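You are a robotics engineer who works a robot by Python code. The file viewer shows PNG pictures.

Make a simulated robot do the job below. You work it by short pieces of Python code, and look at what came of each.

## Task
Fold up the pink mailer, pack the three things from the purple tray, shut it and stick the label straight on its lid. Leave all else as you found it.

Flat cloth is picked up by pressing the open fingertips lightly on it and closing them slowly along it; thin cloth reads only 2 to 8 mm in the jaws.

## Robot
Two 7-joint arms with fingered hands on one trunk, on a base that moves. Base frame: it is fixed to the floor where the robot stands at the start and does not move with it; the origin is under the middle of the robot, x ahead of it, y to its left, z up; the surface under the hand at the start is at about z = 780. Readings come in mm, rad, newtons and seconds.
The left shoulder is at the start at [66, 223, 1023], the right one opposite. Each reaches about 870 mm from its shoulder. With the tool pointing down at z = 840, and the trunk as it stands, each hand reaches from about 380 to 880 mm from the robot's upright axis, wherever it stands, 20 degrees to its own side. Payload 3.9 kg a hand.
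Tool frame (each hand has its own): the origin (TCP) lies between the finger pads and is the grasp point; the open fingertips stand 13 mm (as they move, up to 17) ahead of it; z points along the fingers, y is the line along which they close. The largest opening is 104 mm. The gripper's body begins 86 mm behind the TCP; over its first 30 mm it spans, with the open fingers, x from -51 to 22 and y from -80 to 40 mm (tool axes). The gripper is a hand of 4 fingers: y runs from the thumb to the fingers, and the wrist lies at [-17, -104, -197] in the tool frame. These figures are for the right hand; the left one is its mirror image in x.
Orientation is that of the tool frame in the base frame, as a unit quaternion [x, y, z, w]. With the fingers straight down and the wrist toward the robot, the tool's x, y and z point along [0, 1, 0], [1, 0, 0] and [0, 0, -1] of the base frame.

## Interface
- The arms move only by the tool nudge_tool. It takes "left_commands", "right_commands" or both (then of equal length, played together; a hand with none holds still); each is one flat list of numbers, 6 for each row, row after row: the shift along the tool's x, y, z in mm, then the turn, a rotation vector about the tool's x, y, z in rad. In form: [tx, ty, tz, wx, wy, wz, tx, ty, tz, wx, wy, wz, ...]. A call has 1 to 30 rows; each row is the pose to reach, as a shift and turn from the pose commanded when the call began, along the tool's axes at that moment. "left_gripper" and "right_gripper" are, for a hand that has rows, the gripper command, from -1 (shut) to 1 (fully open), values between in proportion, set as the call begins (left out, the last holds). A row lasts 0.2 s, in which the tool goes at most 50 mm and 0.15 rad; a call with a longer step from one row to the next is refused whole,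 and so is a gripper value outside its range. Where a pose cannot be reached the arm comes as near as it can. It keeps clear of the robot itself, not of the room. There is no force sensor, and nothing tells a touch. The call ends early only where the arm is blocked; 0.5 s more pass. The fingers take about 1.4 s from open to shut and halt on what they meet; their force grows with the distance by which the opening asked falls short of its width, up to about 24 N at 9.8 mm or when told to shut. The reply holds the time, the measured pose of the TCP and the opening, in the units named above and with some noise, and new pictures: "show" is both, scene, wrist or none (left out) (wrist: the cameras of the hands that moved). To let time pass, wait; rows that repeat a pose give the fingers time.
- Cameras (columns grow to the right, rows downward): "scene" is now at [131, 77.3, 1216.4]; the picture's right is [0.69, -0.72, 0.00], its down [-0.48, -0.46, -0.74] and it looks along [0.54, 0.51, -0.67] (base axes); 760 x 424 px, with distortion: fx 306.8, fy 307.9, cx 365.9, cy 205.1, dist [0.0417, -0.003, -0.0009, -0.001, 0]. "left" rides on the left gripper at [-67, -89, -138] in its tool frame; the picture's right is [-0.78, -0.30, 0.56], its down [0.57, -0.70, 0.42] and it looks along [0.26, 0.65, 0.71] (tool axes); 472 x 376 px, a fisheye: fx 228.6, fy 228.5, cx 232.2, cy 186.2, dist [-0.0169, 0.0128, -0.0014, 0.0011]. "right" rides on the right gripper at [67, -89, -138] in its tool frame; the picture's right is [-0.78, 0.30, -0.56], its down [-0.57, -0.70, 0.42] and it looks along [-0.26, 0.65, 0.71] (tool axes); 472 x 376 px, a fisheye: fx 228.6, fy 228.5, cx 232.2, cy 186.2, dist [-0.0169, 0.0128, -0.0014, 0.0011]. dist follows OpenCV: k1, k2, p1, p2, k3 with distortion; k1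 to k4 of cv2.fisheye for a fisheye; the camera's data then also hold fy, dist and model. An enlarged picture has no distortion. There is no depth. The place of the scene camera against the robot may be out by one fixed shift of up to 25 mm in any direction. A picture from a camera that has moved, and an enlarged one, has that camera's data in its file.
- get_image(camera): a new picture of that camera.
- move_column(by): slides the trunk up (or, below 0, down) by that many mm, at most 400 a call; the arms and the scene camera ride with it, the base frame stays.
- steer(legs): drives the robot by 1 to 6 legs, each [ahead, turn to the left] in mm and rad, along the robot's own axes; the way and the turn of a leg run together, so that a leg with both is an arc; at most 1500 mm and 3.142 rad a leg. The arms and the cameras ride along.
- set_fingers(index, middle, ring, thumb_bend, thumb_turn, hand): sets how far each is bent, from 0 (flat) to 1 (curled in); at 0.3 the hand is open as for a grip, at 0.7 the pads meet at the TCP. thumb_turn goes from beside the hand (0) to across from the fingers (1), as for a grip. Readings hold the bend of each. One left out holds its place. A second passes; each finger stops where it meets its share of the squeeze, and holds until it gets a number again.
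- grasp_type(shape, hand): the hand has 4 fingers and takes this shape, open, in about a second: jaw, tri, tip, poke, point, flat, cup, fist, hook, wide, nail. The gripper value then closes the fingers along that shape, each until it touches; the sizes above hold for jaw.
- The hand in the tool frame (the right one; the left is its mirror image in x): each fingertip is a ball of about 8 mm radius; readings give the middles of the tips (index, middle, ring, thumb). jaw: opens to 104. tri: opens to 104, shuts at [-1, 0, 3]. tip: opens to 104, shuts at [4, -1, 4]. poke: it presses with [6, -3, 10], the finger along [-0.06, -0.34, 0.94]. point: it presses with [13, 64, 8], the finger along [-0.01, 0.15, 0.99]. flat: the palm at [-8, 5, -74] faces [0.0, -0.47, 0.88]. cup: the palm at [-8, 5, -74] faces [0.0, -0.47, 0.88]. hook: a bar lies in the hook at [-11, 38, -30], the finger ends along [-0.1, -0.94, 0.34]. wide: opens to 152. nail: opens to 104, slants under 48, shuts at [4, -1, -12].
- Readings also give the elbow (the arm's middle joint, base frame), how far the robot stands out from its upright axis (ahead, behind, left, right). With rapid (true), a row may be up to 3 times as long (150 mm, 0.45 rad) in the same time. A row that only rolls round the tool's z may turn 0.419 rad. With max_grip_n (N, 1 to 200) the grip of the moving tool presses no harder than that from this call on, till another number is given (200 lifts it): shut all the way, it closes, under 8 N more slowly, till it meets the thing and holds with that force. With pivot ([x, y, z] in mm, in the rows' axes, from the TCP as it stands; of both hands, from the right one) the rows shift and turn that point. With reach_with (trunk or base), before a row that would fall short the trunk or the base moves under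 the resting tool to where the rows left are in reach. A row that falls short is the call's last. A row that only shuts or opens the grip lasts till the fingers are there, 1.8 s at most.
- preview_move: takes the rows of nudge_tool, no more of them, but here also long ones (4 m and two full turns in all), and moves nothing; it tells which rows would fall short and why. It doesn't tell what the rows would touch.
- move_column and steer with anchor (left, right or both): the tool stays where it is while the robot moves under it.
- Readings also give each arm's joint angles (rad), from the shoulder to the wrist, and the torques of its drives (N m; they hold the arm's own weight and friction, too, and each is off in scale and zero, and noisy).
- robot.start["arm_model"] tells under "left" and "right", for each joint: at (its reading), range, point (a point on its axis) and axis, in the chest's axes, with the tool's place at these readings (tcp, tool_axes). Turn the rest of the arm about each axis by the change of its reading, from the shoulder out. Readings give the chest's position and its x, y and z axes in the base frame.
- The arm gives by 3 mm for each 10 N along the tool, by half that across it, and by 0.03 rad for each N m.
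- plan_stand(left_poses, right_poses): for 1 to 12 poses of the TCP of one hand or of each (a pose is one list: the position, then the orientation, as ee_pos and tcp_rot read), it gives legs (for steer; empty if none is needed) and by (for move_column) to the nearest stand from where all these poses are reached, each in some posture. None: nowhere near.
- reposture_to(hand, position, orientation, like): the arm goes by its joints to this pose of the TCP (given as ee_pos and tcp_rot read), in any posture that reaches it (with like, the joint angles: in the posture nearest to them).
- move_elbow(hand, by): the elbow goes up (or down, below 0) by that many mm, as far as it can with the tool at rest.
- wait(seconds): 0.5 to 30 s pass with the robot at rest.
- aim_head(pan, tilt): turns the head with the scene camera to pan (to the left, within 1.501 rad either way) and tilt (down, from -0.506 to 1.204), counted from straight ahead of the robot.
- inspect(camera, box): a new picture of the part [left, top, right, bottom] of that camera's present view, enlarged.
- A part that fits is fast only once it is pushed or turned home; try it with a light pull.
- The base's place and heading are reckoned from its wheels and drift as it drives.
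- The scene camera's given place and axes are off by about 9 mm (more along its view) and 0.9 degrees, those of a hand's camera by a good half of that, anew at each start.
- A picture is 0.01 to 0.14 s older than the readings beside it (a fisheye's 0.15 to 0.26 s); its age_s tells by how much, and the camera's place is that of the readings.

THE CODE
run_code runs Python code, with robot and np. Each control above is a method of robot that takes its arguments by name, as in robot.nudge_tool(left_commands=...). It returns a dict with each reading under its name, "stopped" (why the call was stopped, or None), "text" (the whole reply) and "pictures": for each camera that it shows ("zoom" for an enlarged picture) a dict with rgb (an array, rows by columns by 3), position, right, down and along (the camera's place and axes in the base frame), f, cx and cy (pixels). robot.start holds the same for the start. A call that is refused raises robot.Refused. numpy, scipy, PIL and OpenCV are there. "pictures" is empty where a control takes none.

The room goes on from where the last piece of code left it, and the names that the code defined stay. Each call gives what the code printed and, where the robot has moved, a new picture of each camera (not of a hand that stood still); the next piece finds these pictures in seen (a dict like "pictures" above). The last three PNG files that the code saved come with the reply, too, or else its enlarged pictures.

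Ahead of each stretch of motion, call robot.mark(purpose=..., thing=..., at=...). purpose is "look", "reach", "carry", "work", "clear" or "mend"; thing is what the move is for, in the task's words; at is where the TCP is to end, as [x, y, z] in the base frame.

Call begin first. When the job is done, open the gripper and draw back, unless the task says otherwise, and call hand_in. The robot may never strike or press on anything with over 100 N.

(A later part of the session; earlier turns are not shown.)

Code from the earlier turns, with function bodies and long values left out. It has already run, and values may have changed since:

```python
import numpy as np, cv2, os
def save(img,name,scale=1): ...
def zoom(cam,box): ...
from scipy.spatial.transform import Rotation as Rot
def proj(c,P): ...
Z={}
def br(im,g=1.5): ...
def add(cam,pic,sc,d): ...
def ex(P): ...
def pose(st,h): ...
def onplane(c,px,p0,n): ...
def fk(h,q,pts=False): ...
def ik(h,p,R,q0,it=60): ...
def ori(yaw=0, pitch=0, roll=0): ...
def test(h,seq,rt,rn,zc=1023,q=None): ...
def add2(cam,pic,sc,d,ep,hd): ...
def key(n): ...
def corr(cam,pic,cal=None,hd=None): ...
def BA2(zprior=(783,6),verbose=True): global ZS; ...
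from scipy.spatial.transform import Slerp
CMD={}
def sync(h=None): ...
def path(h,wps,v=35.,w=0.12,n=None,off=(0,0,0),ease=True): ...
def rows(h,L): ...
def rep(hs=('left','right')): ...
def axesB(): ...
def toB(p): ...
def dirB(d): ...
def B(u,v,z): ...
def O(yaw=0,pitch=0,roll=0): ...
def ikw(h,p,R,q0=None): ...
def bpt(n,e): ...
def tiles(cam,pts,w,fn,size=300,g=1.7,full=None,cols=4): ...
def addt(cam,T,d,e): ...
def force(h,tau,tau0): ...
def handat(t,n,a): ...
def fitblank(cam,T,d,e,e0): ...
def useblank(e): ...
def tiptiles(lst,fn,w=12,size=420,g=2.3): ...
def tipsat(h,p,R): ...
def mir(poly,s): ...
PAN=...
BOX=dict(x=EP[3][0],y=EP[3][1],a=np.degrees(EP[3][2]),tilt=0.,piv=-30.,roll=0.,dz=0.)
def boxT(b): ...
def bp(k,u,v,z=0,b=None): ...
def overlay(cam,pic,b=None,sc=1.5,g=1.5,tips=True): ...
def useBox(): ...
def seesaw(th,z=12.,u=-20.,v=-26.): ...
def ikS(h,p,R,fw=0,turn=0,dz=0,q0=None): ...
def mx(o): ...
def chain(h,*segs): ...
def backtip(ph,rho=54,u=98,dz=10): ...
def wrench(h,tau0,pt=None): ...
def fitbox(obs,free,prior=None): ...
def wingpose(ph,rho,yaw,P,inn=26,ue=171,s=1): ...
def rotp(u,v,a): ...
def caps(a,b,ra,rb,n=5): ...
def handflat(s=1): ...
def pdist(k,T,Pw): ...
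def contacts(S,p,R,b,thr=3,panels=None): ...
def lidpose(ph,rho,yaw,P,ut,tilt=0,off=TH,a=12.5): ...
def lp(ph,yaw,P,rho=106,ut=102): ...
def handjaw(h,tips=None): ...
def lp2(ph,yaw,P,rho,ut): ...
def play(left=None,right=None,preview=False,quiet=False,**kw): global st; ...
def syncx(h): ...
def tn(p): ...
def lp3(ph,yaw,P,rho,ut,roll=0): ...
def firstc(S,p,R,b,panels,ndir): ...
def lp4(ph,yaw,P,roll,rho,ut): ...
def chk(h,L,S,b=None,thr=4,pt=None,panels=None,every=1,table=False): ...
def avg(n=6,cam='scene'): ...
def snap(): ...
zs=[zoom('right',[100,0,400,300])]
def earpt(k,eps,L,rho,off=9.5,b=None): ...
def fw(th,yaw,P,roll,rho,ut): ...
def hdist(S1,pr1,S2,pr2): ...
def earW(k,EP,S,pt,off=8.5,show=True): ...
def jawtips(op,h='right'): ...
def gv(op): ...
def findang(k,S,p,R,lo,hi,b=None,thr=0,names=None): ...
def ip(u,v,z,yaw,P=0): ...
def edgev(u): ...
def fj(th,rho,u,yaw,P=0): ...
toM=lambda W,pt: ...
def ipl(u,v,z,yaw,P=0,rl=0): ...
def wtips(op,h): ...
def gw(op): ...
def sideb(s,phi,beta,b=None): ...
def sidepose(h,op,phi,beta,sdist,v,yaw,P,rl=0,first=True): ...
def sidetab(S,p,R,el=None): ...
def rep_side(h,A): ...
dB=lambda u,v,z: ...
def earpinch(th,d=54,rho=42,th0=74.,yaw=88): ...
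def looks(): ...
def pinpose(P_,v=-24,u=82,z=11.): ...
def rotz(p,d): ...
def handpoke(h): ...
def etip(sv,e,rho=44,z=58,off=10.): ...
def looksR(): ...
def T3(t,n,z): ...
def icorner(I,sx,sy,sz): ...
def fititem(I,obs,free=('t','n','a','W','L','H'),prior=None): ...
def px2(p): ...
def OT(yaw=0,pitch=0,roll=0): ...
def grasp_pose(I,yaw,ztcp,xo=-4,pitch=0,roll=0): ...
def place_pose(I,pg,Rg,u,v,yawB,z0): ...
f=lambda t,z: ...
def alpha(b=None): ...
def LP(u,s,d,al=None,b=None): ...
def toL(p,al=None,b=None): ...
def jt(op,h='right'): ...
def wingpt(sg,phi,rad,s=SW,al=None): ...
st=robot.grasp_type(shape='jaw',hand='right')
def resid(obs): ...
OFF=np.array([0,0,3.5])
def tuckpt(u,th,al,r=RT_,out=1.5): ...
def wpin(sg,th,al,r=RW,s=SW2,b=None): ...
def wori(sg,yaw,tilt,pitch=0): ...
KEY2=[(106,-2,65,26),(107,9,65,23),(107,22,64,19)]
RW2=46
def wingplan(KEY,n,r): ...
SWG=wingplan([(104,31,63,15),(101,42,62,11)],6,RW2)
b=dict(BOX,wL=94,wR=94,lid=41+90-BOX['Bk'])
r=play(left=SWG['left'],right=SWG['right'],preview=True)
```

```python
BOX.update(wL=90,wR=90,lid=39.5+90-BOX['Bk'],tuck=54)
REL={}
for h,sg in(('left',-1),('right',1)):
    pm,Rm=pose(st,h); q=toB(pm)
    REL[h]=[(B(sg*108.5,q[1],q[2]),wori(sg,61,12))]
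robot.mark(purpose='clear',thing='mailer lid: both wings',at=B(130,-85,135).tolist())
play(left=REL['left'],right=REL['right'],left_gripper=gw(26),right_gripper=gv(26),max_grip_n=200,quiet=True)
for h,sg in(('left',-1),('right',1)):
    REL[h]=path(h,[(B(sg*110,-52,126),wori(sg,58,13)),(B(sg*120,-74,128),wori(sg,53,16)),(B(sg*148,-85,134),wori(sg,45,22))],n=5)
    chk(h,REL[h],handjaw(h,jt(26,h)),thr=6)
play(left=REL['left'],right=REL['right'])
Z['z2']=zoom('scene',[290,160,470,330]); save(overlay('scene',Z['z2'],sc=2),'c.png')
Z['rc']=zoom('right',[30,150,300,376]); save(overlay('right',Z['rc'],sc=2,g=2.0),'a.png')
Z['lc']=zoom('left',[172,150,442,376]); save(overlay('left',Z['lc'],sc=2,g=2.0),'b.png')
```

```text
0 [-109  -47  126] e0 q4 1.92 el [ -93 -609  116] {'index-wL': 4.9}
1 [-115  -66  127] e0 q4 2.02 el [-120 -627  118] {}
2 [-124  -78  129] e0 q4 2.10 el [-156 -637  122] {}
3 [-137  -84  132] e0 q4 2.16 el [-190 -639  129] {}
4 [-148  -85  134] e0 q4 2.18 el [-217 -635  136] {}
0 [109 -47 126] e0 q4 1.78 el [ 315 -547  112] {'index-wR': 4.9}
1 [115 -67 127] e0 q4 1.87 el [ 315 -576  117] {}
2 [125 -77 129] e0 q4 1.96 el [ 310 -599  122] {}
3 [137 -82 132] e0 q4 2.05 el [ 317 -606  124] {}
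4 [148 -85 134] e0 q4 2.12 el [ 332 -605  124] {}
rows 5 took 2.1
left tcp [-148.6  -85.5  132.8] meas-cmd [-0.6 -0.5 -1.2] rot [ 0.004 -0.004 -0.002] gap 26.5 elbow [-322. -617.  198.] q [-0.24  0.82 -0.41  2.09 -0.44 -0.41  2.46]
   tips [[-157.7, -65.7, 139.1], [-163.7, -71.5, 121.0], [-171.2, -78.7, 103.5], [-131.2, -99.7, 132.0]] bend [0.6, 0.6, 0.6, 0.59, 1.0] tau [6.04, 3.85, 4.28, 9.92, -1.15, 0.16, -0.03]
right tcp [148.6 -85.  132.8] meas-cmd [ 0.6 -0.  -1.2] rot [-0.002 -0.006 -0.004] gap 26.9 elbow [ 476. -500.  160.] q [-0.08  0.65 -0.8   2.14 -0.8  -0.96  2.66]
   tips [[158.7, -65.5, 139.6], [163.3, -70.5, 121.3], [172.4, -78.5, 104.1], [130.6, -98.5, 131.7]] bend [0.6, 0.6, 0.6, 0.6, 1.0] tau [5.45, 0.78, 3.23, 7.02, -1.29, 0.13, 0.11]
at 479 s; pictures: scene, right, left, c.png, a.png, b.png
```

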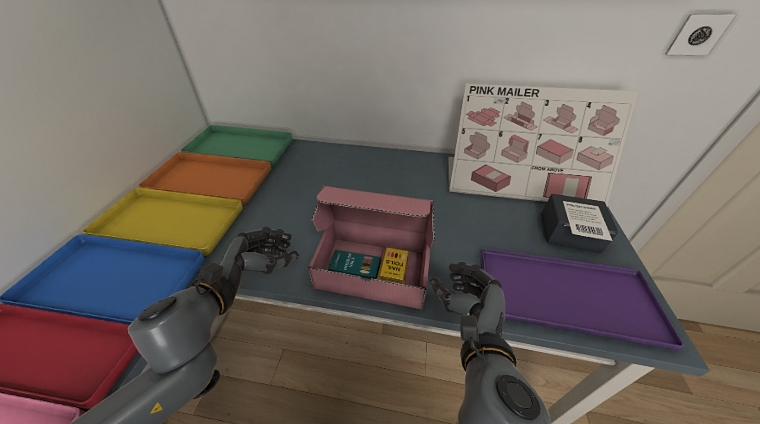

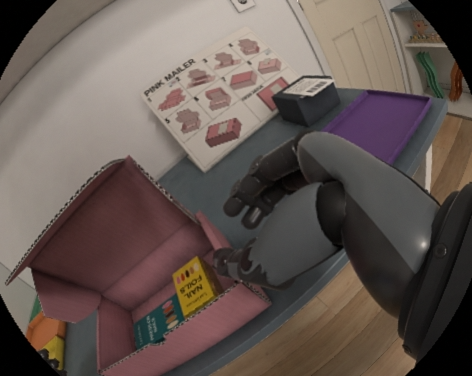

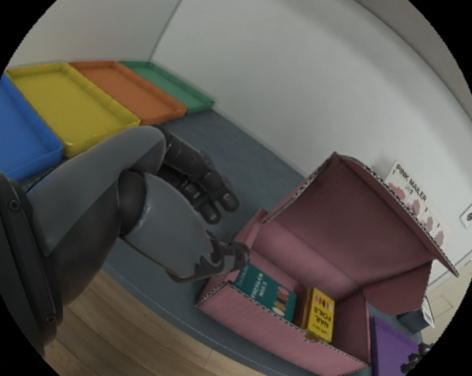

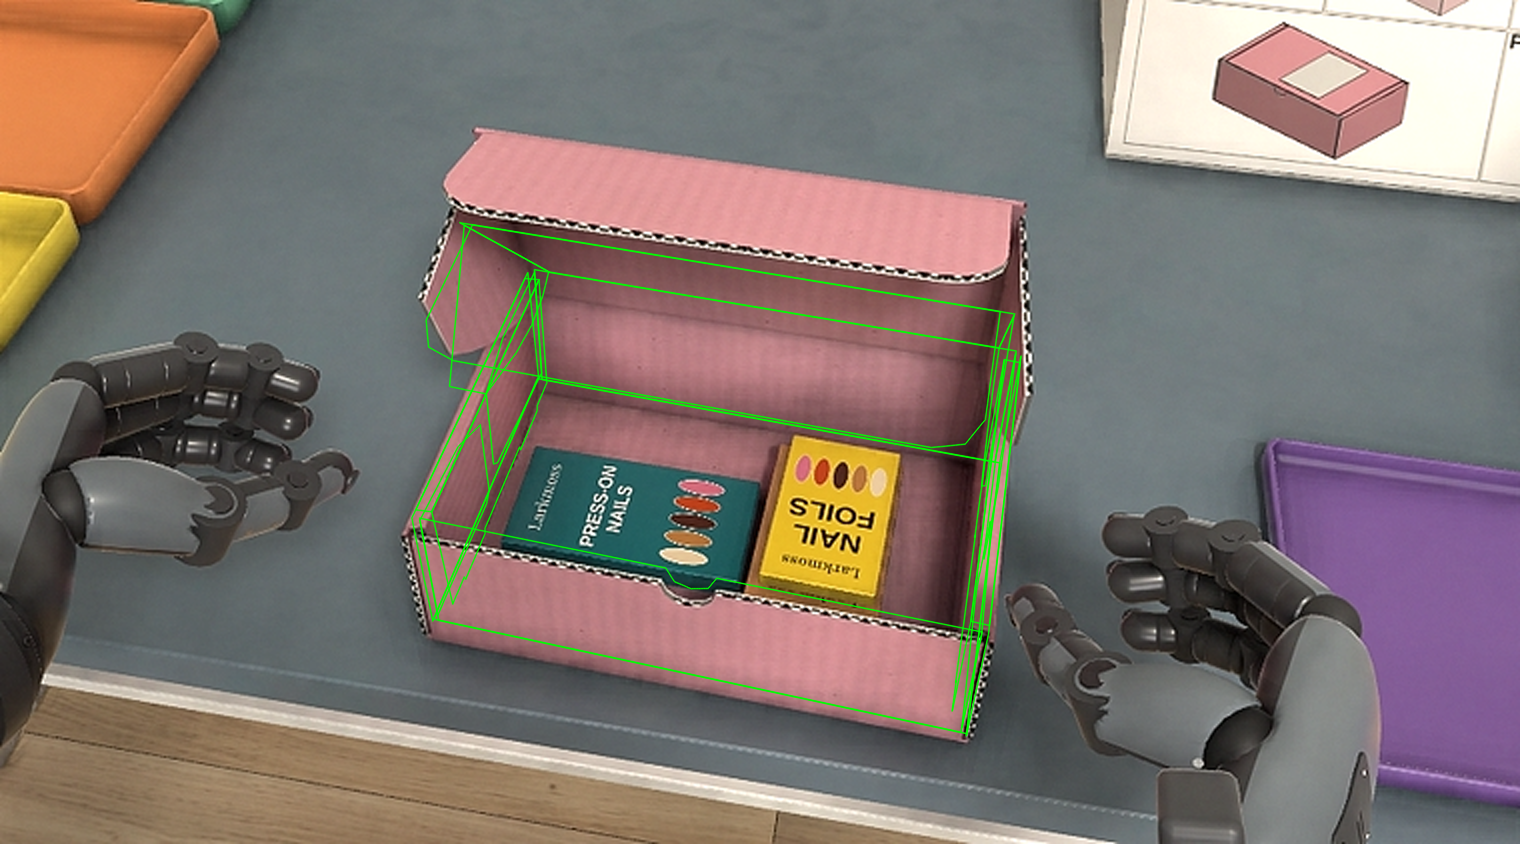

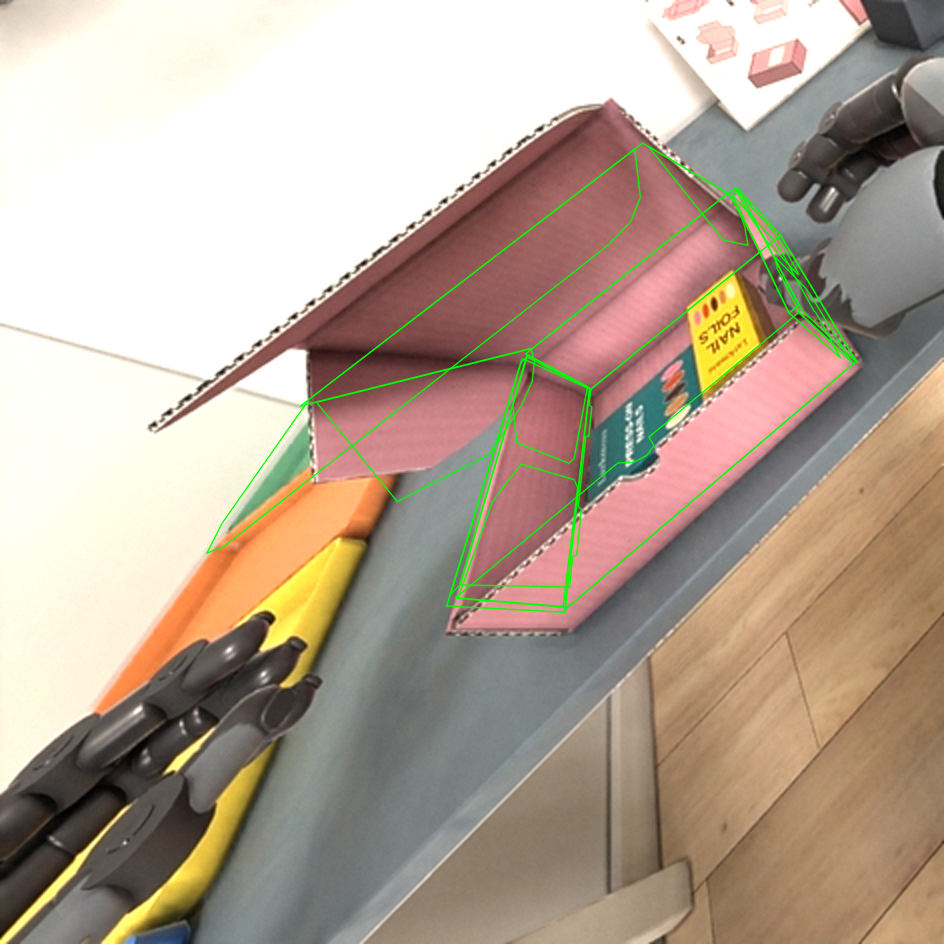

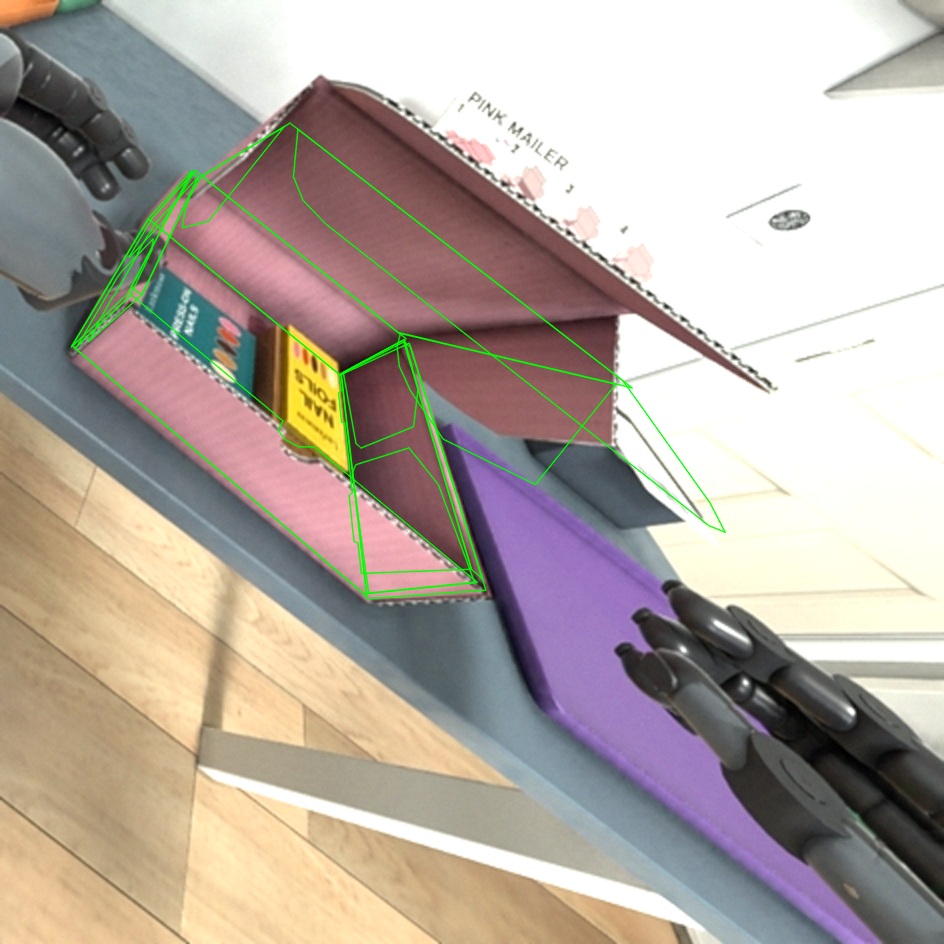

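```python
BOX.update(wL=68,wR=68,lid=17+90-BOX['Bk'],tuck=54); BOX['x'],BOX['y']=B(0,-7,0)[:2]
obsS=('scene',Z['z2'],2,{('lid',-107.8,292,-1.5):(476,130),('lid',107.8,292,-1.5):(1024,204),('wL',-171,263.5,-1.5):(424,298),('wL',-171,212):(452,357),('wR',171,263.5,-1.5):(1029,390),('F',-10.5,-146.4,-1.5):(660,581),('F',10.5,-146.4,-1.5):(718,593),('F',-115.6,-146.4,-1.5):(415,535),('F',115.6,-146.4,-1.5):(980,638),('floor',-118,-77,-3):(429,636),('floor',118,-77,-3):(964,741),('tuck',0,359,-1.5):(722,244)})
obsR=('right',Z['rc'],2,{('wL',-171,263.5):(316,482),('wL',-171,212):(430,468),('F',-115.6,-146.4,-1.5):(457,624),('F',115.6,-146.4,-1.5):(808,315),('lid',107.8,292):(610,101),('floor',-118,-77,-3):(572,632),('floor',118,-77,-3):(861,366)})
obsL=('left',Z['lc'],2,{('wR',171,263.5):(611,446),('wR',171,212):(500,435),('F',115.6,-146.4,-1.5):(485,590),('F',-115.6,-146.4,-1.5):(134,305),('lid',-107.8,292):(321,78),('floor',118,-77,-3):(370,601),('floor',-118,-77,-3):(72,353)})
fitbox([obsS,obsR,obsL],['x','y','a','F','Bk','lid','wL','wR','tuck'],prior={'F':1,'Bk':1}); resid([obsS,obsR,obsL]); useBox()
print('alpha',alpha(),'corners',[np.round(tn(bp('floor',u,v)),0).tolist() for u in(-120,120) for v in (-77,77)])
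save(overlay('scene',Z['z2'],sc=2),'c.png'); rep()
cp=np.array(st['chest position']); C=np.array(st['chest axes']); print('shoulders',[np.round(toB(cp+np.array([66,y,0])@C)) for y in (223,-223)])
```

```text
{'x': 326.1, 'y': 389.6, 'a': 12.6, 'F': 89.6, 'Bk': 91.2, 'lid': 20.3, 'wL': 80.8, 'wR': 80.6, 'tuck': 53.0} origin in frame [-0.5 -3.2] rms 1.63
scene {('lid', -107.8, 292, -1.5): [-1, 1], ('lid', 107.8, 292, -1.5): [4, 1], ('wL', -171, 263.5, -1.5): [-3, 4], ('wL', -171, 212): [1, -4], ('wR', 171, 263.5, -1.5): [5, 5], ('F', -10.5, -146.4, -1.5): [5, 0], ('F', 10.5, -146.4, -1.5): [-1, -3], ('F', -115.6, -146.4, -1.5): [0, 1], ('F', 115.6, -146.4, -1.5): [5, 0], ('floor', -118, -77, -3): [1, 5], ('floor', 118, -77, -3): [5, 2], ('tuck', 0, 359, -1.5): [-13, -1]}
right {('wL', -171, 263.5): [-3, -4], ('wL', -171, 212): [-1, -6], ('F', -115.6, -146.4, -1.5): [-7, -3], ('F', 115.6, -146.4, -1.5): [-5, -2], ('lid', 107.8, 292): [1, -4], ('floor', -118, -77, -3): [-4, -3], ('floor', 118, -77, -3): [0, -2]}
left {('wR', 171, 263.5): [-2, 0], ('wR', 171, 212): [-3, -2], ('F', 115.6, -146.4, -1.5): [-3, 1], ('F', -115.6, -146.4, -1.5): [-7, 4], ('lid', -107.8, 292): [-3, -1], ('floor', 118, -77, -3): [-5, 3], ('floor', -118, -77, -3): [-8, 8]}
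alpha 21.448267011954727 corners [[-417.0, 342.0], [-411.0, 496.0], [-177.0, 333.0], [-171.0, 487.0]]
left tcp [-150.4  -78.   132.8] meas-cmd [-0.6 -0.5 -1.2] rot [ 0.004 -0.004 -0.002] gap 26.5 elbow [-339. -605.  198.] q [-0.24  0.82 -0.41  2.09 -0.44 -0.41  2.46]
   tips [[-158.9, -57.9, 139.1], [-165.1, -63.6, 121.0], [-172.8, -70.6, 103.5], [-133.4, -92.7, 132.0]] bend [0.6, 0.6, 0.6, 0.59, 1.0] tau [6.04, 3.85, 4.28, 9.92, -1.15, 0.16, -0.03]
right tcp [146.7 -86.1 132.8] meas-cmd [ 0.6 -0.  -1.2] rot [-0.002 -0.006 -0.004] gap 26.9 elbow [ 462. -511.  160.] q [-0.08  0.65 -0.8   2.14 -0.8  -0.96  2.66]
   tips [[157.3, -66.9, 139.6], [161.8, -72.0, 121.3], [170.7, -80.3, 104.1], [128.3, -99.1, 131.7]] bend [0.6, 0.6, 0.6, 0.6, 1.0] tau [5.45, 0.78, 3.23, 7.02, -1.29, 0.13, 0.11]
shoulders [array([-140., -556.,  401.]), array([ 305., -524.,  401.])]
at 479 s; pictures: c.png
```

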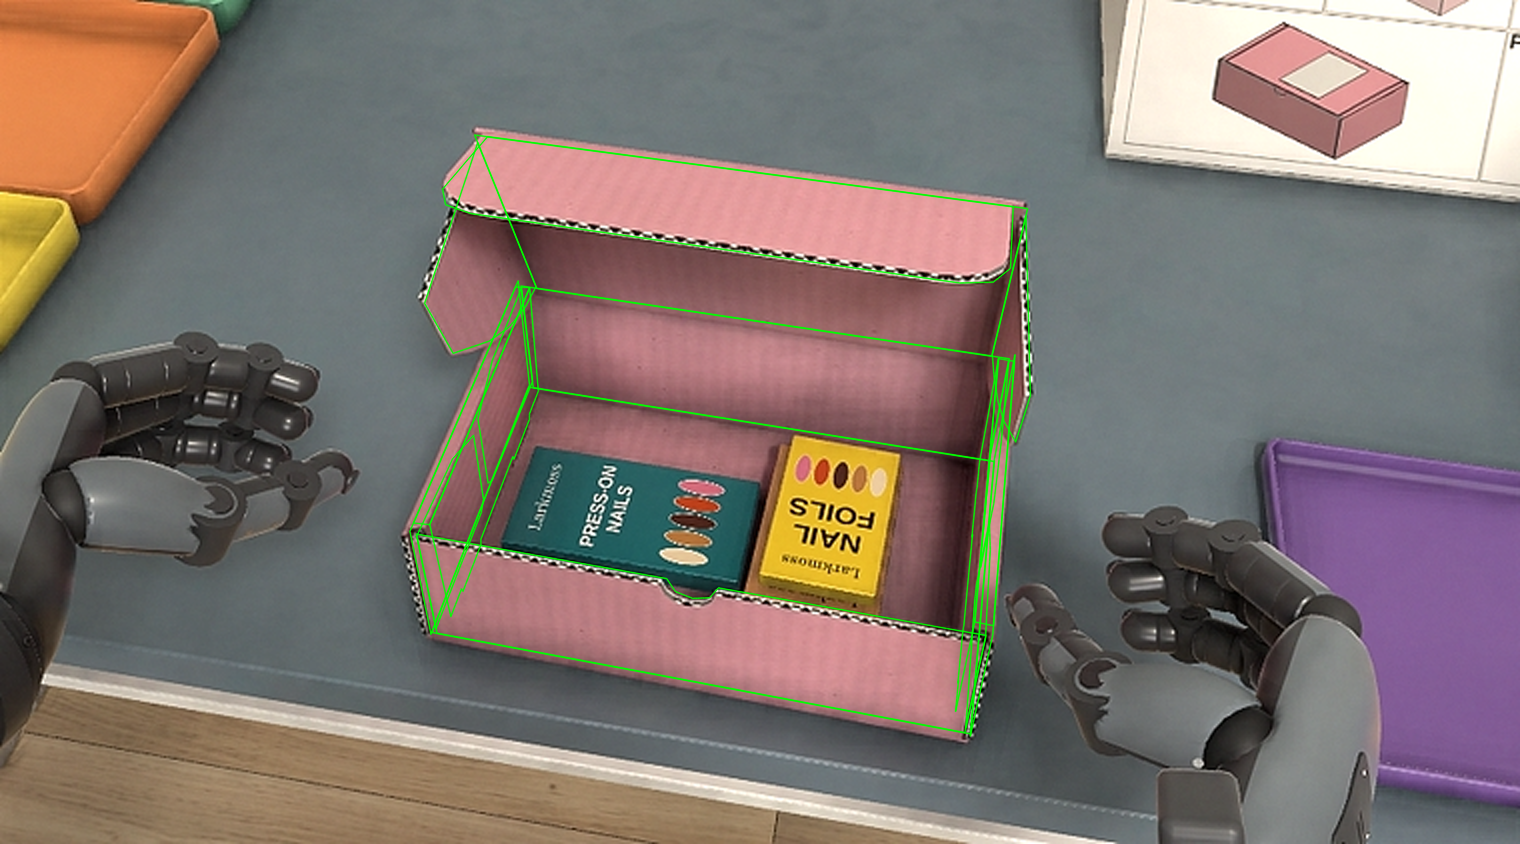

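```python
import inspect as _i
P={c:robot.get_image(camera=c)['pictures'][c] for c in ['scene','left','right']}
save(br(P['scene']['rgb'],1.2),'a.png',1.8)
save(np.hstack([overlay('left',P['left'],sc=1.6),overlay('right',P['right'],sc=1.6)]),'b.png')
c=corr('scene',P['scene']); q=proj(c,np.array([B(0,0,100)]))[0]; print(q)
z=zoom('scene',[int(q[0]-150),max(0,int(q[1]-120)),int(q[0]+150),int(q[1]+110)]); save(overlay('scene',z,sc=1.5,g=1.2),'c.png')
rep()
print(PAN)
```

```text
[373.627 240.697]
left tcp [-150.4  -78.   132.8] meas-cmd [-0.6 -0.5 -1.2] rot [ 0.004 -0.004 -0.002] gap 26.5 elbow [-339. -605.  198.] q [-0.24  0.82 -0.41  2.09 -0.44 -0.41  2.46]
   tips [[-158.9, -57.9, 139.1], [-165.1, -63.6, 121.0], [-172.8, -70.6, 103.5], [-133.4, -92.7, 132.0]] bend [0.6, 0.6, 0.6, 0.59, 1.0] tau [6.04, 3.85, 4.28, 9.92, -1.15, 0.16, -0.03]
right tcp [146.7 -86.1 132.8] meas-cmd [ 0.6 -0.  -1.2] rot [-0.002 -0.006 -0.004] gap 26.9 elbow [ 462. -511.  160.] q [-0.08  0.65 -0.8   2.14 -0.8  -0.96  2.66]
   tips [[157.3, -66.9, 139.6], [161.8, -72.0, 121.3], [170.7, -80.3, 104.1], [128.3, -99.1, 131.7]] bend [0.6, 0.6, 0.6, 0.6, 1.0] tau [5.45, 0.78, 3.23, 7.02, -1.29, 0.13, 0.11]
{'floor': (None, None, None, [(-118.0, -74.3), (118.0, -74.3), (118.0, 74.3), (-118.0, 74.3)]), 'F': ('floor', (0, -74.3), (-1, 0), [(-115.6, -74.3), (-115.6, -146.4), (-10.5, -146.4), (-7, -138.5), (0, -136), (7, -138.5), (10.5, -146.4), (115.6, -146.4), (115.6, -74.3)]), 'Bk': ('floor', (0, 74.3), (1, 0), [(-115.6, 74.3), (-115.6, 148.0), (115.6, 148.0), (115.6, 74.3)]), 'lid': ('Bk', (0, 148.0), (1, 0), [(-107.8, 148.0), (-107.8, 292.0), (107.8, 292.0), (107.8, 148.0)]), 'tuck': ('lid', (0, 292.0), (1, 0), [(-102.5, 292.0), (-102.5, 343), (-97, 355), (-86, 359), (86, 359), (97, 355), (102.5, 343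), (102.5, 292.0)]), 'eFR': ('F', (115.6, 0), (0, -1), [(115.6, -78), (180, -78), (184.6, -82), (184.6, -128.4), (159.9, -141.4), (115.6, -145)]), 'eBR': ('Bk', (115.6, 0), (0, -1), [(115.6, 79), (180, 79), (184.6, 83), (184.6, 130), (160.4, 143), (115.6, 146.5)]), 'oR': ('floor', (118.0, 0), (0, -1), [(118.0, -75.3), (191.8, -75.3), (191.8, 75.8), (118.0, 75.8)]), 'tR': ('oR', (191.8, 0), (0, -1), [(191.8, -71), (199, -71), (199, 71.5), (191.8, 71.5)]), 'iR': ('tR', (199, 0), (0, -1), [(199, -71), (268.9, -67.8), (268.9, -53), (272, -52), (272, -26), (268.9, -25), (268.9, 25), (272, 26), (272, 52), (268.9, 53), (268.9, 68.6), (199, 71.5)]), 'wR': ('lid', (107.8, 0), (0, -1), [(107.8, 150), (120, 152), (135, 161), (150, 178), (171, 212), (171, 263.5), (107.8, 286)]), 'eFL': ('F', (-115.6, 0), (0, 1), [(-115.6, -78), (-180, -78), (-184.6, -82), (-184.6, -128.4), (-159.9, -141.4), (-115.6, -145)]), 'eBL': ('Bk', (-115.6, 0), (0, 1), [(-115.6, 79), (-180, 79), (-184.6, 83), (-184.6, 130), (-160.4, 143), (-115.6, 146.5)]), 'oL': ('floor', (-118.0, 0), (0, 1), [(-118.0, -75.3), (-191.8, -75.3), (-191.8, 75.8), (-118.0, 75.8)]), 'tL': ('oL', (-191.8, 0), (0, 1), [(-191.8, -71), (-199, -71), (-199, 71.5), (-191.8, 71.5)]), 'iL': ('tL', (-199, 0), (0, 1), [(-199, -71), (-268.9, -67.8), (-268.9, -53), (-272, -52), (-272, -26), (-268.9, -25), (-268.9, 25), (-272, 26), (-272, 52), (-268.9, 53), (-268.9, 68.6), (-199, 71.5)]), 'wL': ('lid', (-107.8, 0), (0, 1), [(-107.8, 150), (-120, 152), (-135, 161), (-150, 178), (-171, 212), (-171, 263.5), (-107.8, 286)])}
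at 479 s; pictures: a.png, b.png, c.png
```

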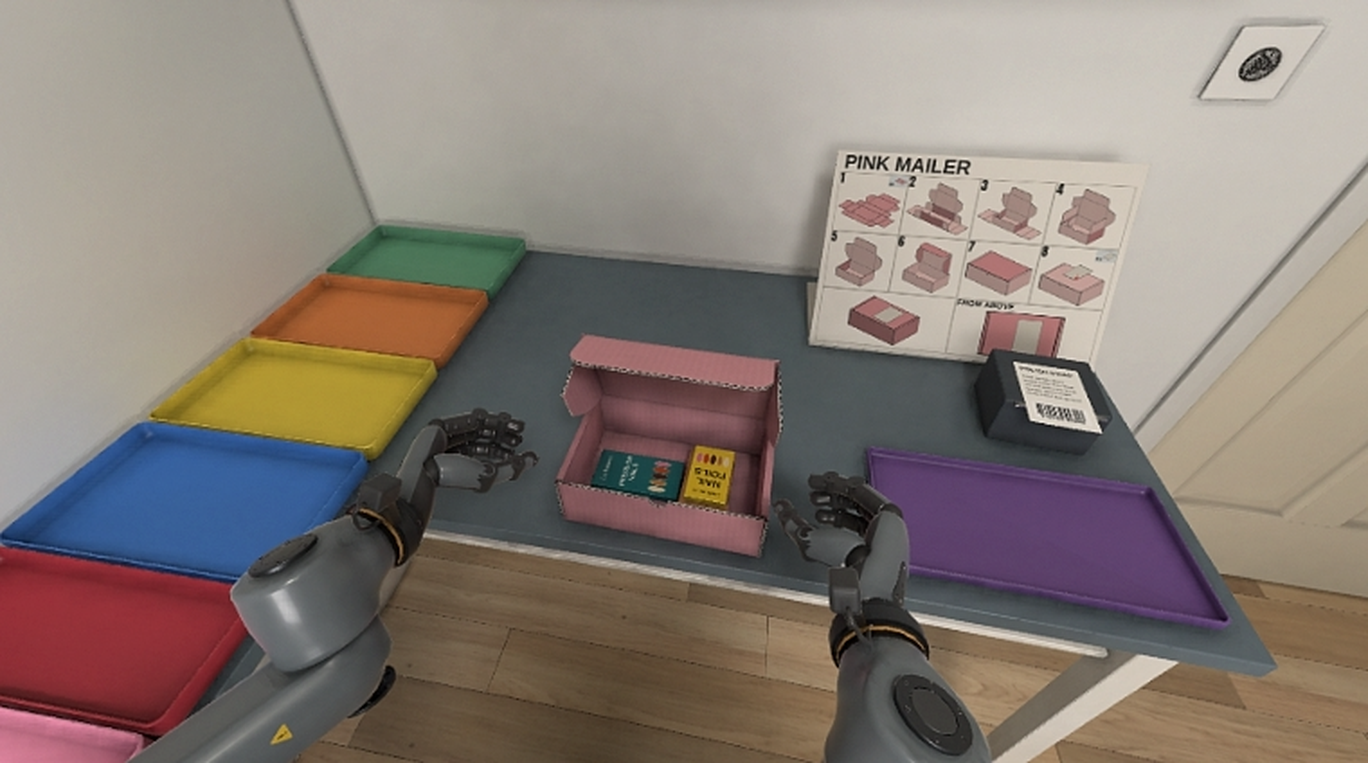

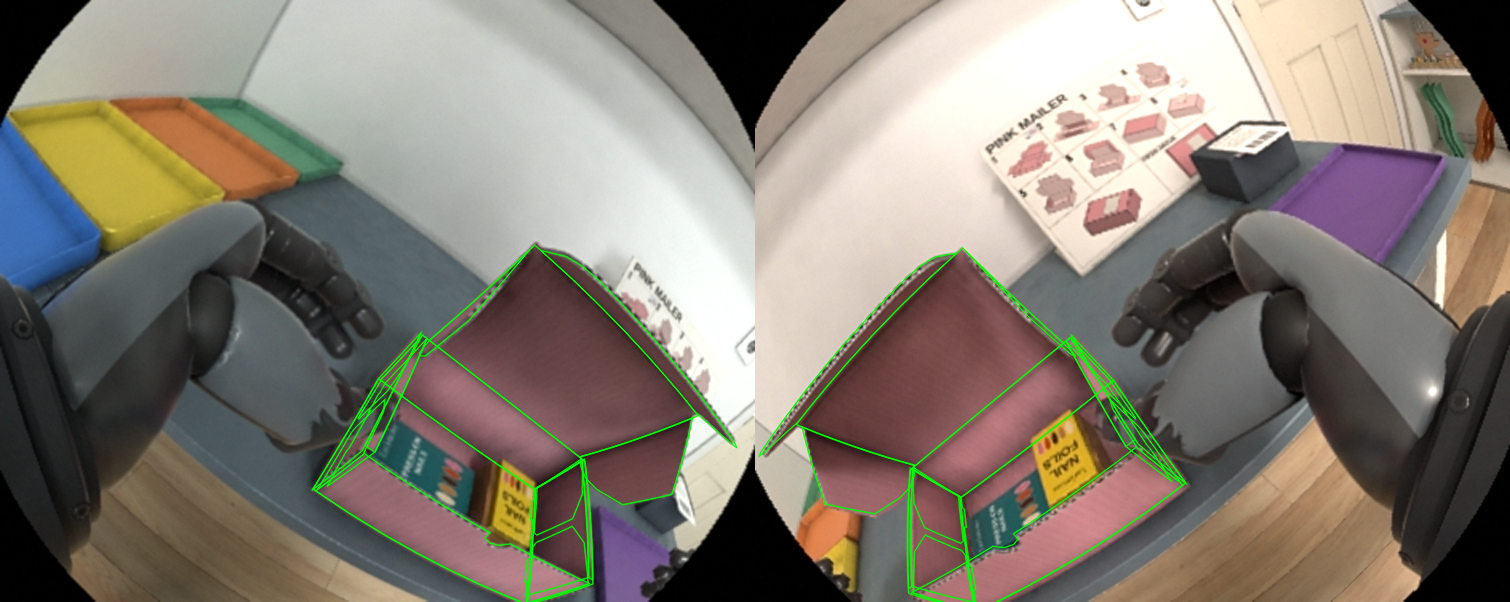

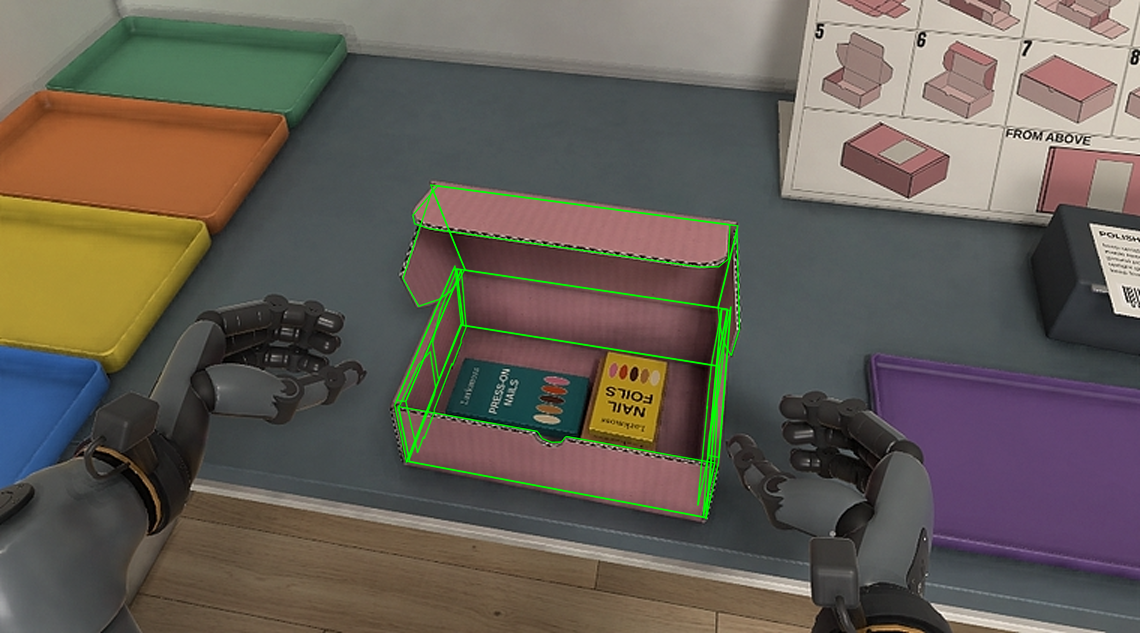

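```python
def lidax(al):
    o=LP(0,0,0,al); return dB(1,0,0),LP(0,1,0,al)-o,LP(0,0,1,al)-o
def RB(sg,al,psi=25,tau=20):
    eu,es,ed=lidax(al); ps,ta=np.radians(psi),np.radians(tau)
    inw=-sg*eu*np.cos(ta)-es*np.sin(ta)
    z=inw*np.cos(ps)+ed*np.sin(ps); y=-ed*np.cos(ps)+inw*np.sin(ps)
    return np.column_stack([np.cross(y,z),y,z])
HN={-1:'left',1:'right'}
def gripB(sg,al,uth,op,s=108,d=36,psi=25,tau=20,dal=0):
    R=RB(sg,al+dal,psi,tau); T=jt(op,HN[sg])
    return LP(sg*uth,s,d,al)-R@T[3],R
print(st['left_fingertips'],jt(26.5,'left'),st['right_fingertips'],jt(26.9,'right'))
for op in [30,36,42]:
    p,R=gripB(1,21.4,113,op); print(op,[np.round(toL(p+R@t,21.4),1).tolist() for t in jt(op,'right')])
for sg in (-1,1):
    h=HN[sg]; q=None
    for al in (21.4,35,48,60):
        p,R=gripB(sg,al,113,34); q,e,er,el=ikw(h,p,R,q)
        b=dict(BOX); b['lid']=al+90-b['Bk']; b['wL']=b['wR']=97
        c=contacts(handjaw(h,jt(34,h)),p,R,b,8)
        print(h,al,np.round(toB(p)),'e',round(e,1),round(er,3),np.round(q,2),'el',np.round(toB(el)),'wr',np.round(toB(p+R@np.array([-17*sg,-104,-197.]))),{k:v[0] for k,v in c.items()})
print([j['range'] for j in robot.start['arm_model']['left']['joints']] if 'joints' in robot.start['arm_model']['left'] else robot.start['arm_model']['left'])
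```

```text
[[-8.6, 20.5, 4.7], [11.3, 20.6, 3.6], [31.4, 20.8, 0.4], [-0.1, -22.3, 2.4]] [[ -8.274  21.423   4.248]
 [ 11.     21.423   4.502]
 [ 31.274  21.423   0.502]
 [ -0.    -21.923   2.993]] [[8.8, 20.9, 3.7], [-10.7, 20.6, 4.4], [-31.2, 21.4, -0.3], [0.3, -22.3, 3.3]] [[  8.293  21.621   4.25 ]
 [-11.     21.621   4.508]
 [-31.293  21.621   0.508]
 [  0.    -22.121   2.991]]
30 [[90.4, 108.8, -5.9], [96.8, 90.4, -5.8], [107.2, 72.4, -7.4], [113.0, 108.0, 36.0]]
36 [[87.9, 108.2, -11.2], [94.4, 89.5, -11.1], [104.9, 71.3, -12.8], [113.0, 108.0, 36.0]]
42 [[85.4, 107.6, -16.6], [91.9, 88.6, -16.4], [102.5, 70.1, -18.1], [113.0, 108.0, 36.0]]
left 21.4 [-105.   24.  170.] e 0.0 0.0 [ 1.04  0.97 -1.51  1.02  0.14  1.03  2.2 ] el [-339. -336.  341.] wr [-320.   -9.  222.] {('index', 'lid'): -2.0, ('middle', 'lid'): -2.2, ('middle', 'wL'): 7.2, ('ring', 'lid'): -0.5, ('ring', 'wL'): 2.7, ('thumb', 'wL'): -3.0}
left 35 [-105.    3.  156.] e 0.0 0.0 [ 0.92  1.04 -1.41  1.17  0.18  0.96  1.89] el [-358. -362.  329.] wr [-320.  -40.  199.] {('index', 'lid'): -2.0, ('middle', 'lid'): -2.2, ('middle', 'wL'): 7.2, ('ring', 'lid'): -0.5, ('ring', 'wL'): 2.7, ('thumb', 'wL'): -3.0}
left 48 [-105.  -13.  138.] e 0.0 0.0 [ 0.77  1.03 -1.26  1.23  0.17  0.95  1.62] el [-364. -384.  304.] wr [-320.  -65.  170.] {('index', 'lid'): -2.0, ('middle', 'lid'): -2.2, ('middle', 'wL'): 7.2, ('ring', 'lid'): -0.5, ('ring', 'wL'): 2.7, ('thumb', 'wL'): -3.0}
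left 60 [-105.  -24.  119.] e 0.0 0.0 [ 0.65  0.98 -1.14  1.22  0.14  1.    1.38] el [-360. -400.  277.] wr [-320.  -82.  140.] {('index', 'lid'): -2.0, ('middle', 'lid'): -2.2, ('middle', 'wL'): 7.2, ('ring', 'lid'): -0.5, ('ring', 'wL'): 2.7, ('thumb', 'wL'): -3.0}
right 21.4 [105.  24. 170.] e 0.0 0.0 [ 1.05  1.05 -1.53  1.45  0.35  0.57  2.04] el [ 486. -287.  354.] wr [320.  -9. 222.] {('index', 'lid'): -2.0, ('middle', 'lid'): -2.2, ('middle', 'wR'): 7.2, ('ring', 'lid'): -0.5, ('ring', 'wR'): 2.7, ('thumb', 'wR'): -3.0}
right 35 [105.   3. 156.] e 0.0 0.0 [ 0.88  1.07 -1.38  1.57  0.41  0.51  1.66] el [ 502. -310.  328.] wr [320. -40. 199.] {('index', 'lid'): -2.0, ('middle', 'lid'): -2.2, ('middle', 'wR'): 7.2, ('ring', 'lid'): -0.5, ('ring', 'wR'): 2.7, ('thumb', 'wR'): -3.0}
right 48 [105. -13. 138.] e 0.0 0.0 [ 0.69  1.03 -1.21  1.61  0.39  0.51  1.36] el [ 507. -335.  292.] wr [320. -65. 170.] {('index', 'lid'): -2.0, ('middle', 'lid'): -2.2, ('middle', 'wR'): 7.2, ('ring', 'lid'): -0.5, ('ring', 'wR'): 2.7, ('thumb', 'wR'): -3.0}
right 60 [105. -24. 119.] e 0.0 0.0 [ 0.55  0.96 -1.1   1.58  0.32  0.56  1.13] el [ 502. -355.  259.] wr [320. -82. 140.] {('index', 'lid'): -2.0, ('middle', 'lid'): -2.2, ('middle', 'wR'): 7.2, ('ring', 'lid'): -0.5, ('ring', 'wR'): 2.7, ('thumb', 'wR'): -3.0}
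{'at': [-0.20944, 0.98786, 1.01648, 2.24798, 1.36467, -1.8572, 0.13317], 'range': [[-1.15192, 2.96706], [-0.40143, 2.56563], [-2.56563, 2.56563], [0.03491, 2.51327], [-2.86234, 2.86234], [-2.00713, 2.00713], [-3.00197, 3.00197]], 'point': [[69.9, 153.4, 0.1], [65.6, 222.7, 0.5], [51.7, 294.7, -45.8], [37.8, 477.7, -136.2], [110.1, 492.5, -50.5], [253.2, 524.0, 139.3], [286.3, 524.0, 95.4]], 'axis': [[0.0, -0.9553, -0.2957], [0.9782, 0.0615, -0.1985], [0.1605, -0.83, 0.5342], [0.7623, -0.2395, -0.6012], [-0.5892, 0.1275, -0.7979], [-0.1061, -0.9911, -0.08], [-0.6019, -0.0001, 0.7986]], 'slides': [False, False, False, False, False, False, False], 'tcp': [357.6, 507.2, -57.2], 'tool_axes': [[0.0001, 1.0, 0.0001], [1.0, -0.0001, 0.0001], [0.0001, 0.0001, -1.0]]}
at 479 s; pictures: none, as the robot has not moved
```

```python
al0=21.4
LA={}
for sg in (-1,1):
    h=HN[sg]
    pre=gripB(sg,al0,158,36,d=31); mid=gripB(sg,al0,128,36,d=33); fin=gripB(sg,al0,120,36,d=35)
    p0,R0=CMD[h]
    Rm=Slerp([0,1],Rot.from_matrix([R0,pre[1]]))(0.6).as_matrix()
    m=(B(sg*160,-20,160),Rm)
    LA[h]=path(h,[m,pre,mid,fin],v=25,w=0.12,n=16)
    chk(h,LA[h],handjaw(h,jt(36,h)),thr=8)
play(left=LA['left'],right=LA['right'],preview=True)
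for h in LA:
    L=[CMD[h]]+LA[h]; print(h,max(np.linalg.norm(a[0]-b[0]) for a,b in zip(L,L[1:])),max(Rot.from_matrix(a[1].T@b[1]).magnitude() for a,b in zip(L,L[1:])))
```

```text
0 [-152  -73  137] e0 q4 2.16 el [-277 -617  153] {}
1 [-154  -68  140] e0 q4 2.15 el [-291 -608  159] {}
2 [-156  -62  143] e0 q4 2.13 el [-317 -596  175] {}
3 [-158  -55  146] e0 q4 2.09 el [-349 -579  201] {}
4 [-160  -48  149] e0 q4 2.05 el [-384 -555  243] {}
5 [-161  -40  153] e0 q4 1.99 el [-416 -513  316] {}
6 [-161  -31  156] e0 q4 1.90 el [-420 -471  367] {}
7 [-160  -22  159] e0 q4 1.77 el [-414 -446  378] {}
8 [-159  -13  162] e0 q4 1.62 el [-406 -424  378] {}
9 [-156   -1  166] e0 q4 1.46 el [-394 -401  374] {}
10 [-154   11  169] e0 q4 1.29 el [-380 -378  366] {}
11 [-152   21  171] e0 q4 1.11 el [-362 -357  356] {}
12 [-150   28  172] e0 q4 0.92 el [-342 -337  344] {}
13 [-144   30  172] e0 q4 0.86 el [-333 -330  340] {}
14 [-125   28  172] e0 q4 0.94 el [-336 -331  344] {'index-lid': 3.9, 'index-wL': 6.6, 'middle-lid': 5.7, 'middle-wL': 6.8, 'thumb-wL': 7.9}
15 [-112   25  171] e0 q4 1.00 el [-338 -333  347] {'index-lid': 0.8, 'middle-lid': 0.7, 'middle-wL': 5.3, 'ring-lid': 3.1, 'ring-wL': 4.9, 'thumb-wL': -6.0}
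0 [147 -80 137] e0 q4 2.13 el [ 325 -604  123] {}
1 [149 -74 140] e0 q4 2.15 el [ 339 -593  121] {}
2 [150 -66 143] e0 q4 2.16 el [ 359 -579  122] {}
3 [152 -59 146] e0 q4 2.16 el [ 384 -562  125] {}
4 [154 -50 149] e0 q4 2.15 el [ 412 -541  132] {}
5 [156 -41 153] e0 q4 2.13 el [ 444 -517  146] {}
6 [158 -32 156] e0 q4 2.10 el [ 477 -490  170] {}
7 [159 -23 159] e0 q4 2.06 el [ 510 -458  206] {}
8 [161 -13 162] e0 q4 2.00 el [ 540 -416  265] {}
9 [161   0 166] e0 q4 1.91 el [ 546 -359  352] {}
10 [160  12 169] e0 q4 1.75 el [ 532 -332  371] {}
11 [157  22 171] e0 q4 1.60 el [ 518 -314  373] {}
12 [153  28 172] e0 q4 1.46 el [ 503 -299  371] {}
13 [144  29 172] e0 q4 1.41 el [ 495 -291  368] {}
14 [126  28 172] e0 q4 1.43 el [ 490 -287  367] {'index-lid': 3.7, 'index-wR': 6.3, 'middle-lid': 5.7, 'middle-wR': 6.7}
15 [112  25 171] e0 q4 1.46 el [ 486 -284  367] {'index-lid': 0.8, 'middle-lid': 0.7, 'middle-wR': 5.3, 'ring-lid': 3.1, 'ring-wR': 4.9, 'thumb-wR': -6.1}
16 rows; every row is in reach
left 18.53972600898611 0.09975023388200858
right 17.819551851730598 0.10391560639596989
at 479 s; pictures: scene
```

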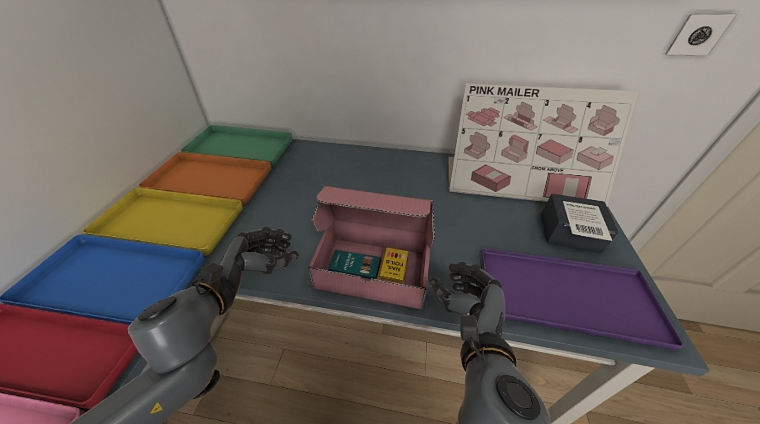

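```python
LA={}
for sg in (-1,1):
    h=HN[sg]
    pre=gripB(sg,al0,157,36,d=31); mid=gripB(sg,al0,129,36,d=33)
    p0,R0=CMD[h]
    Rm=Slerp([0,1],Rot.from_matrix([R0,pre[1]]))(0.6).as_matrix()
    LA[h]=path(h,[(B(sg*160,-20,160),Rm),pre,mid],v=25,w=0.12,n=14)
robot.mark(purpose='reach',thing="the mailer's lid wings",at=[float(x) for x in LA['right'][-1][0]])
r=play(left=LA['left'],right=LA['right'],left_gripper=gw(36),right_gripper=gv(36))
for h in ('left','right'):
    p,R=pose(st,h); print(h,[np.round(toL(p+R@np.array(t)),1).tolist() for t in st[h+'_fingertips']])
TAU0={h:list(st[h+'_joint torques']) for h in ('left','right')}
def look3(sc=1.6,box=None):
    global P,zs
    P={c:robot.get_image(camera=c)['pictures'][c] for c in ['left','right']}
    save(np.hstack([overlay('left',P['left'],sc=sc),overlay('right',P['right'],sc=sc)]),'b.png')
    zs=zoom('scene',box or [255,150,495,330]); save(overlay('scene',zs,sc=1.5,g=1.2),'c.png')
look3()
```

```text
rows 14 took 3.9
left tcp [-121.7   25.   171.4] meas-cmd [-0.8 -2.4 -0.2] rot [0.004 0.001 0.001] gap 35.7 elbow [-327. -347.  295.] q [ 0.84  0.86 -1.04  0.85 -0.31  1.15  2.39]
   tips [[-104.4, 43.6, 182.4], [-112.3, 50.8, 165.1], [-122.1, 58.9, 148.6], [-129.3, 0.5, 165.2]] bend [0.56, 0.56, 0.56, 0.56, 1.0] tau [18.82, 7.05, 5.21, 2.61, 1.22, 0.19, 0.01]
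right tcp [120.5  28.3 170.2] meas-cmd [-0.5  1.  -1.4] rot [-0.002 -0.007 -0.002] gap 35.6 elbow [ 477. -312.  284.] q [ 0.73  0.91 -1.    1.27 -0.36  0.69  2.49]
   tips [[103.5, 46.7, 181.0], [110.8, 54.9, 164.1], [121.4, 62.3, 147.2], [128.8, 2.7, 163.0]] bend [0.56, 0.56, 0.56, 0.58, 1.0] tau [15.18, 7.44, 7.75, 2.81, 0.52, 0.25, 0.29]
left [[-104.4, 109.1, -11.5], [-112.3, 90.4, -11.9], [-122.1, 72.2, -13.4], [-129.3, 108.9, 34.9]]
right [[103.5, 106.7, -13.9], [110.8, 88.0, -15.4], [121.4, 69.5, -16.1], [128.8, 106.0, 33.6]]
at 483 s; pictures: scene, right, left, b.png, c.png
```

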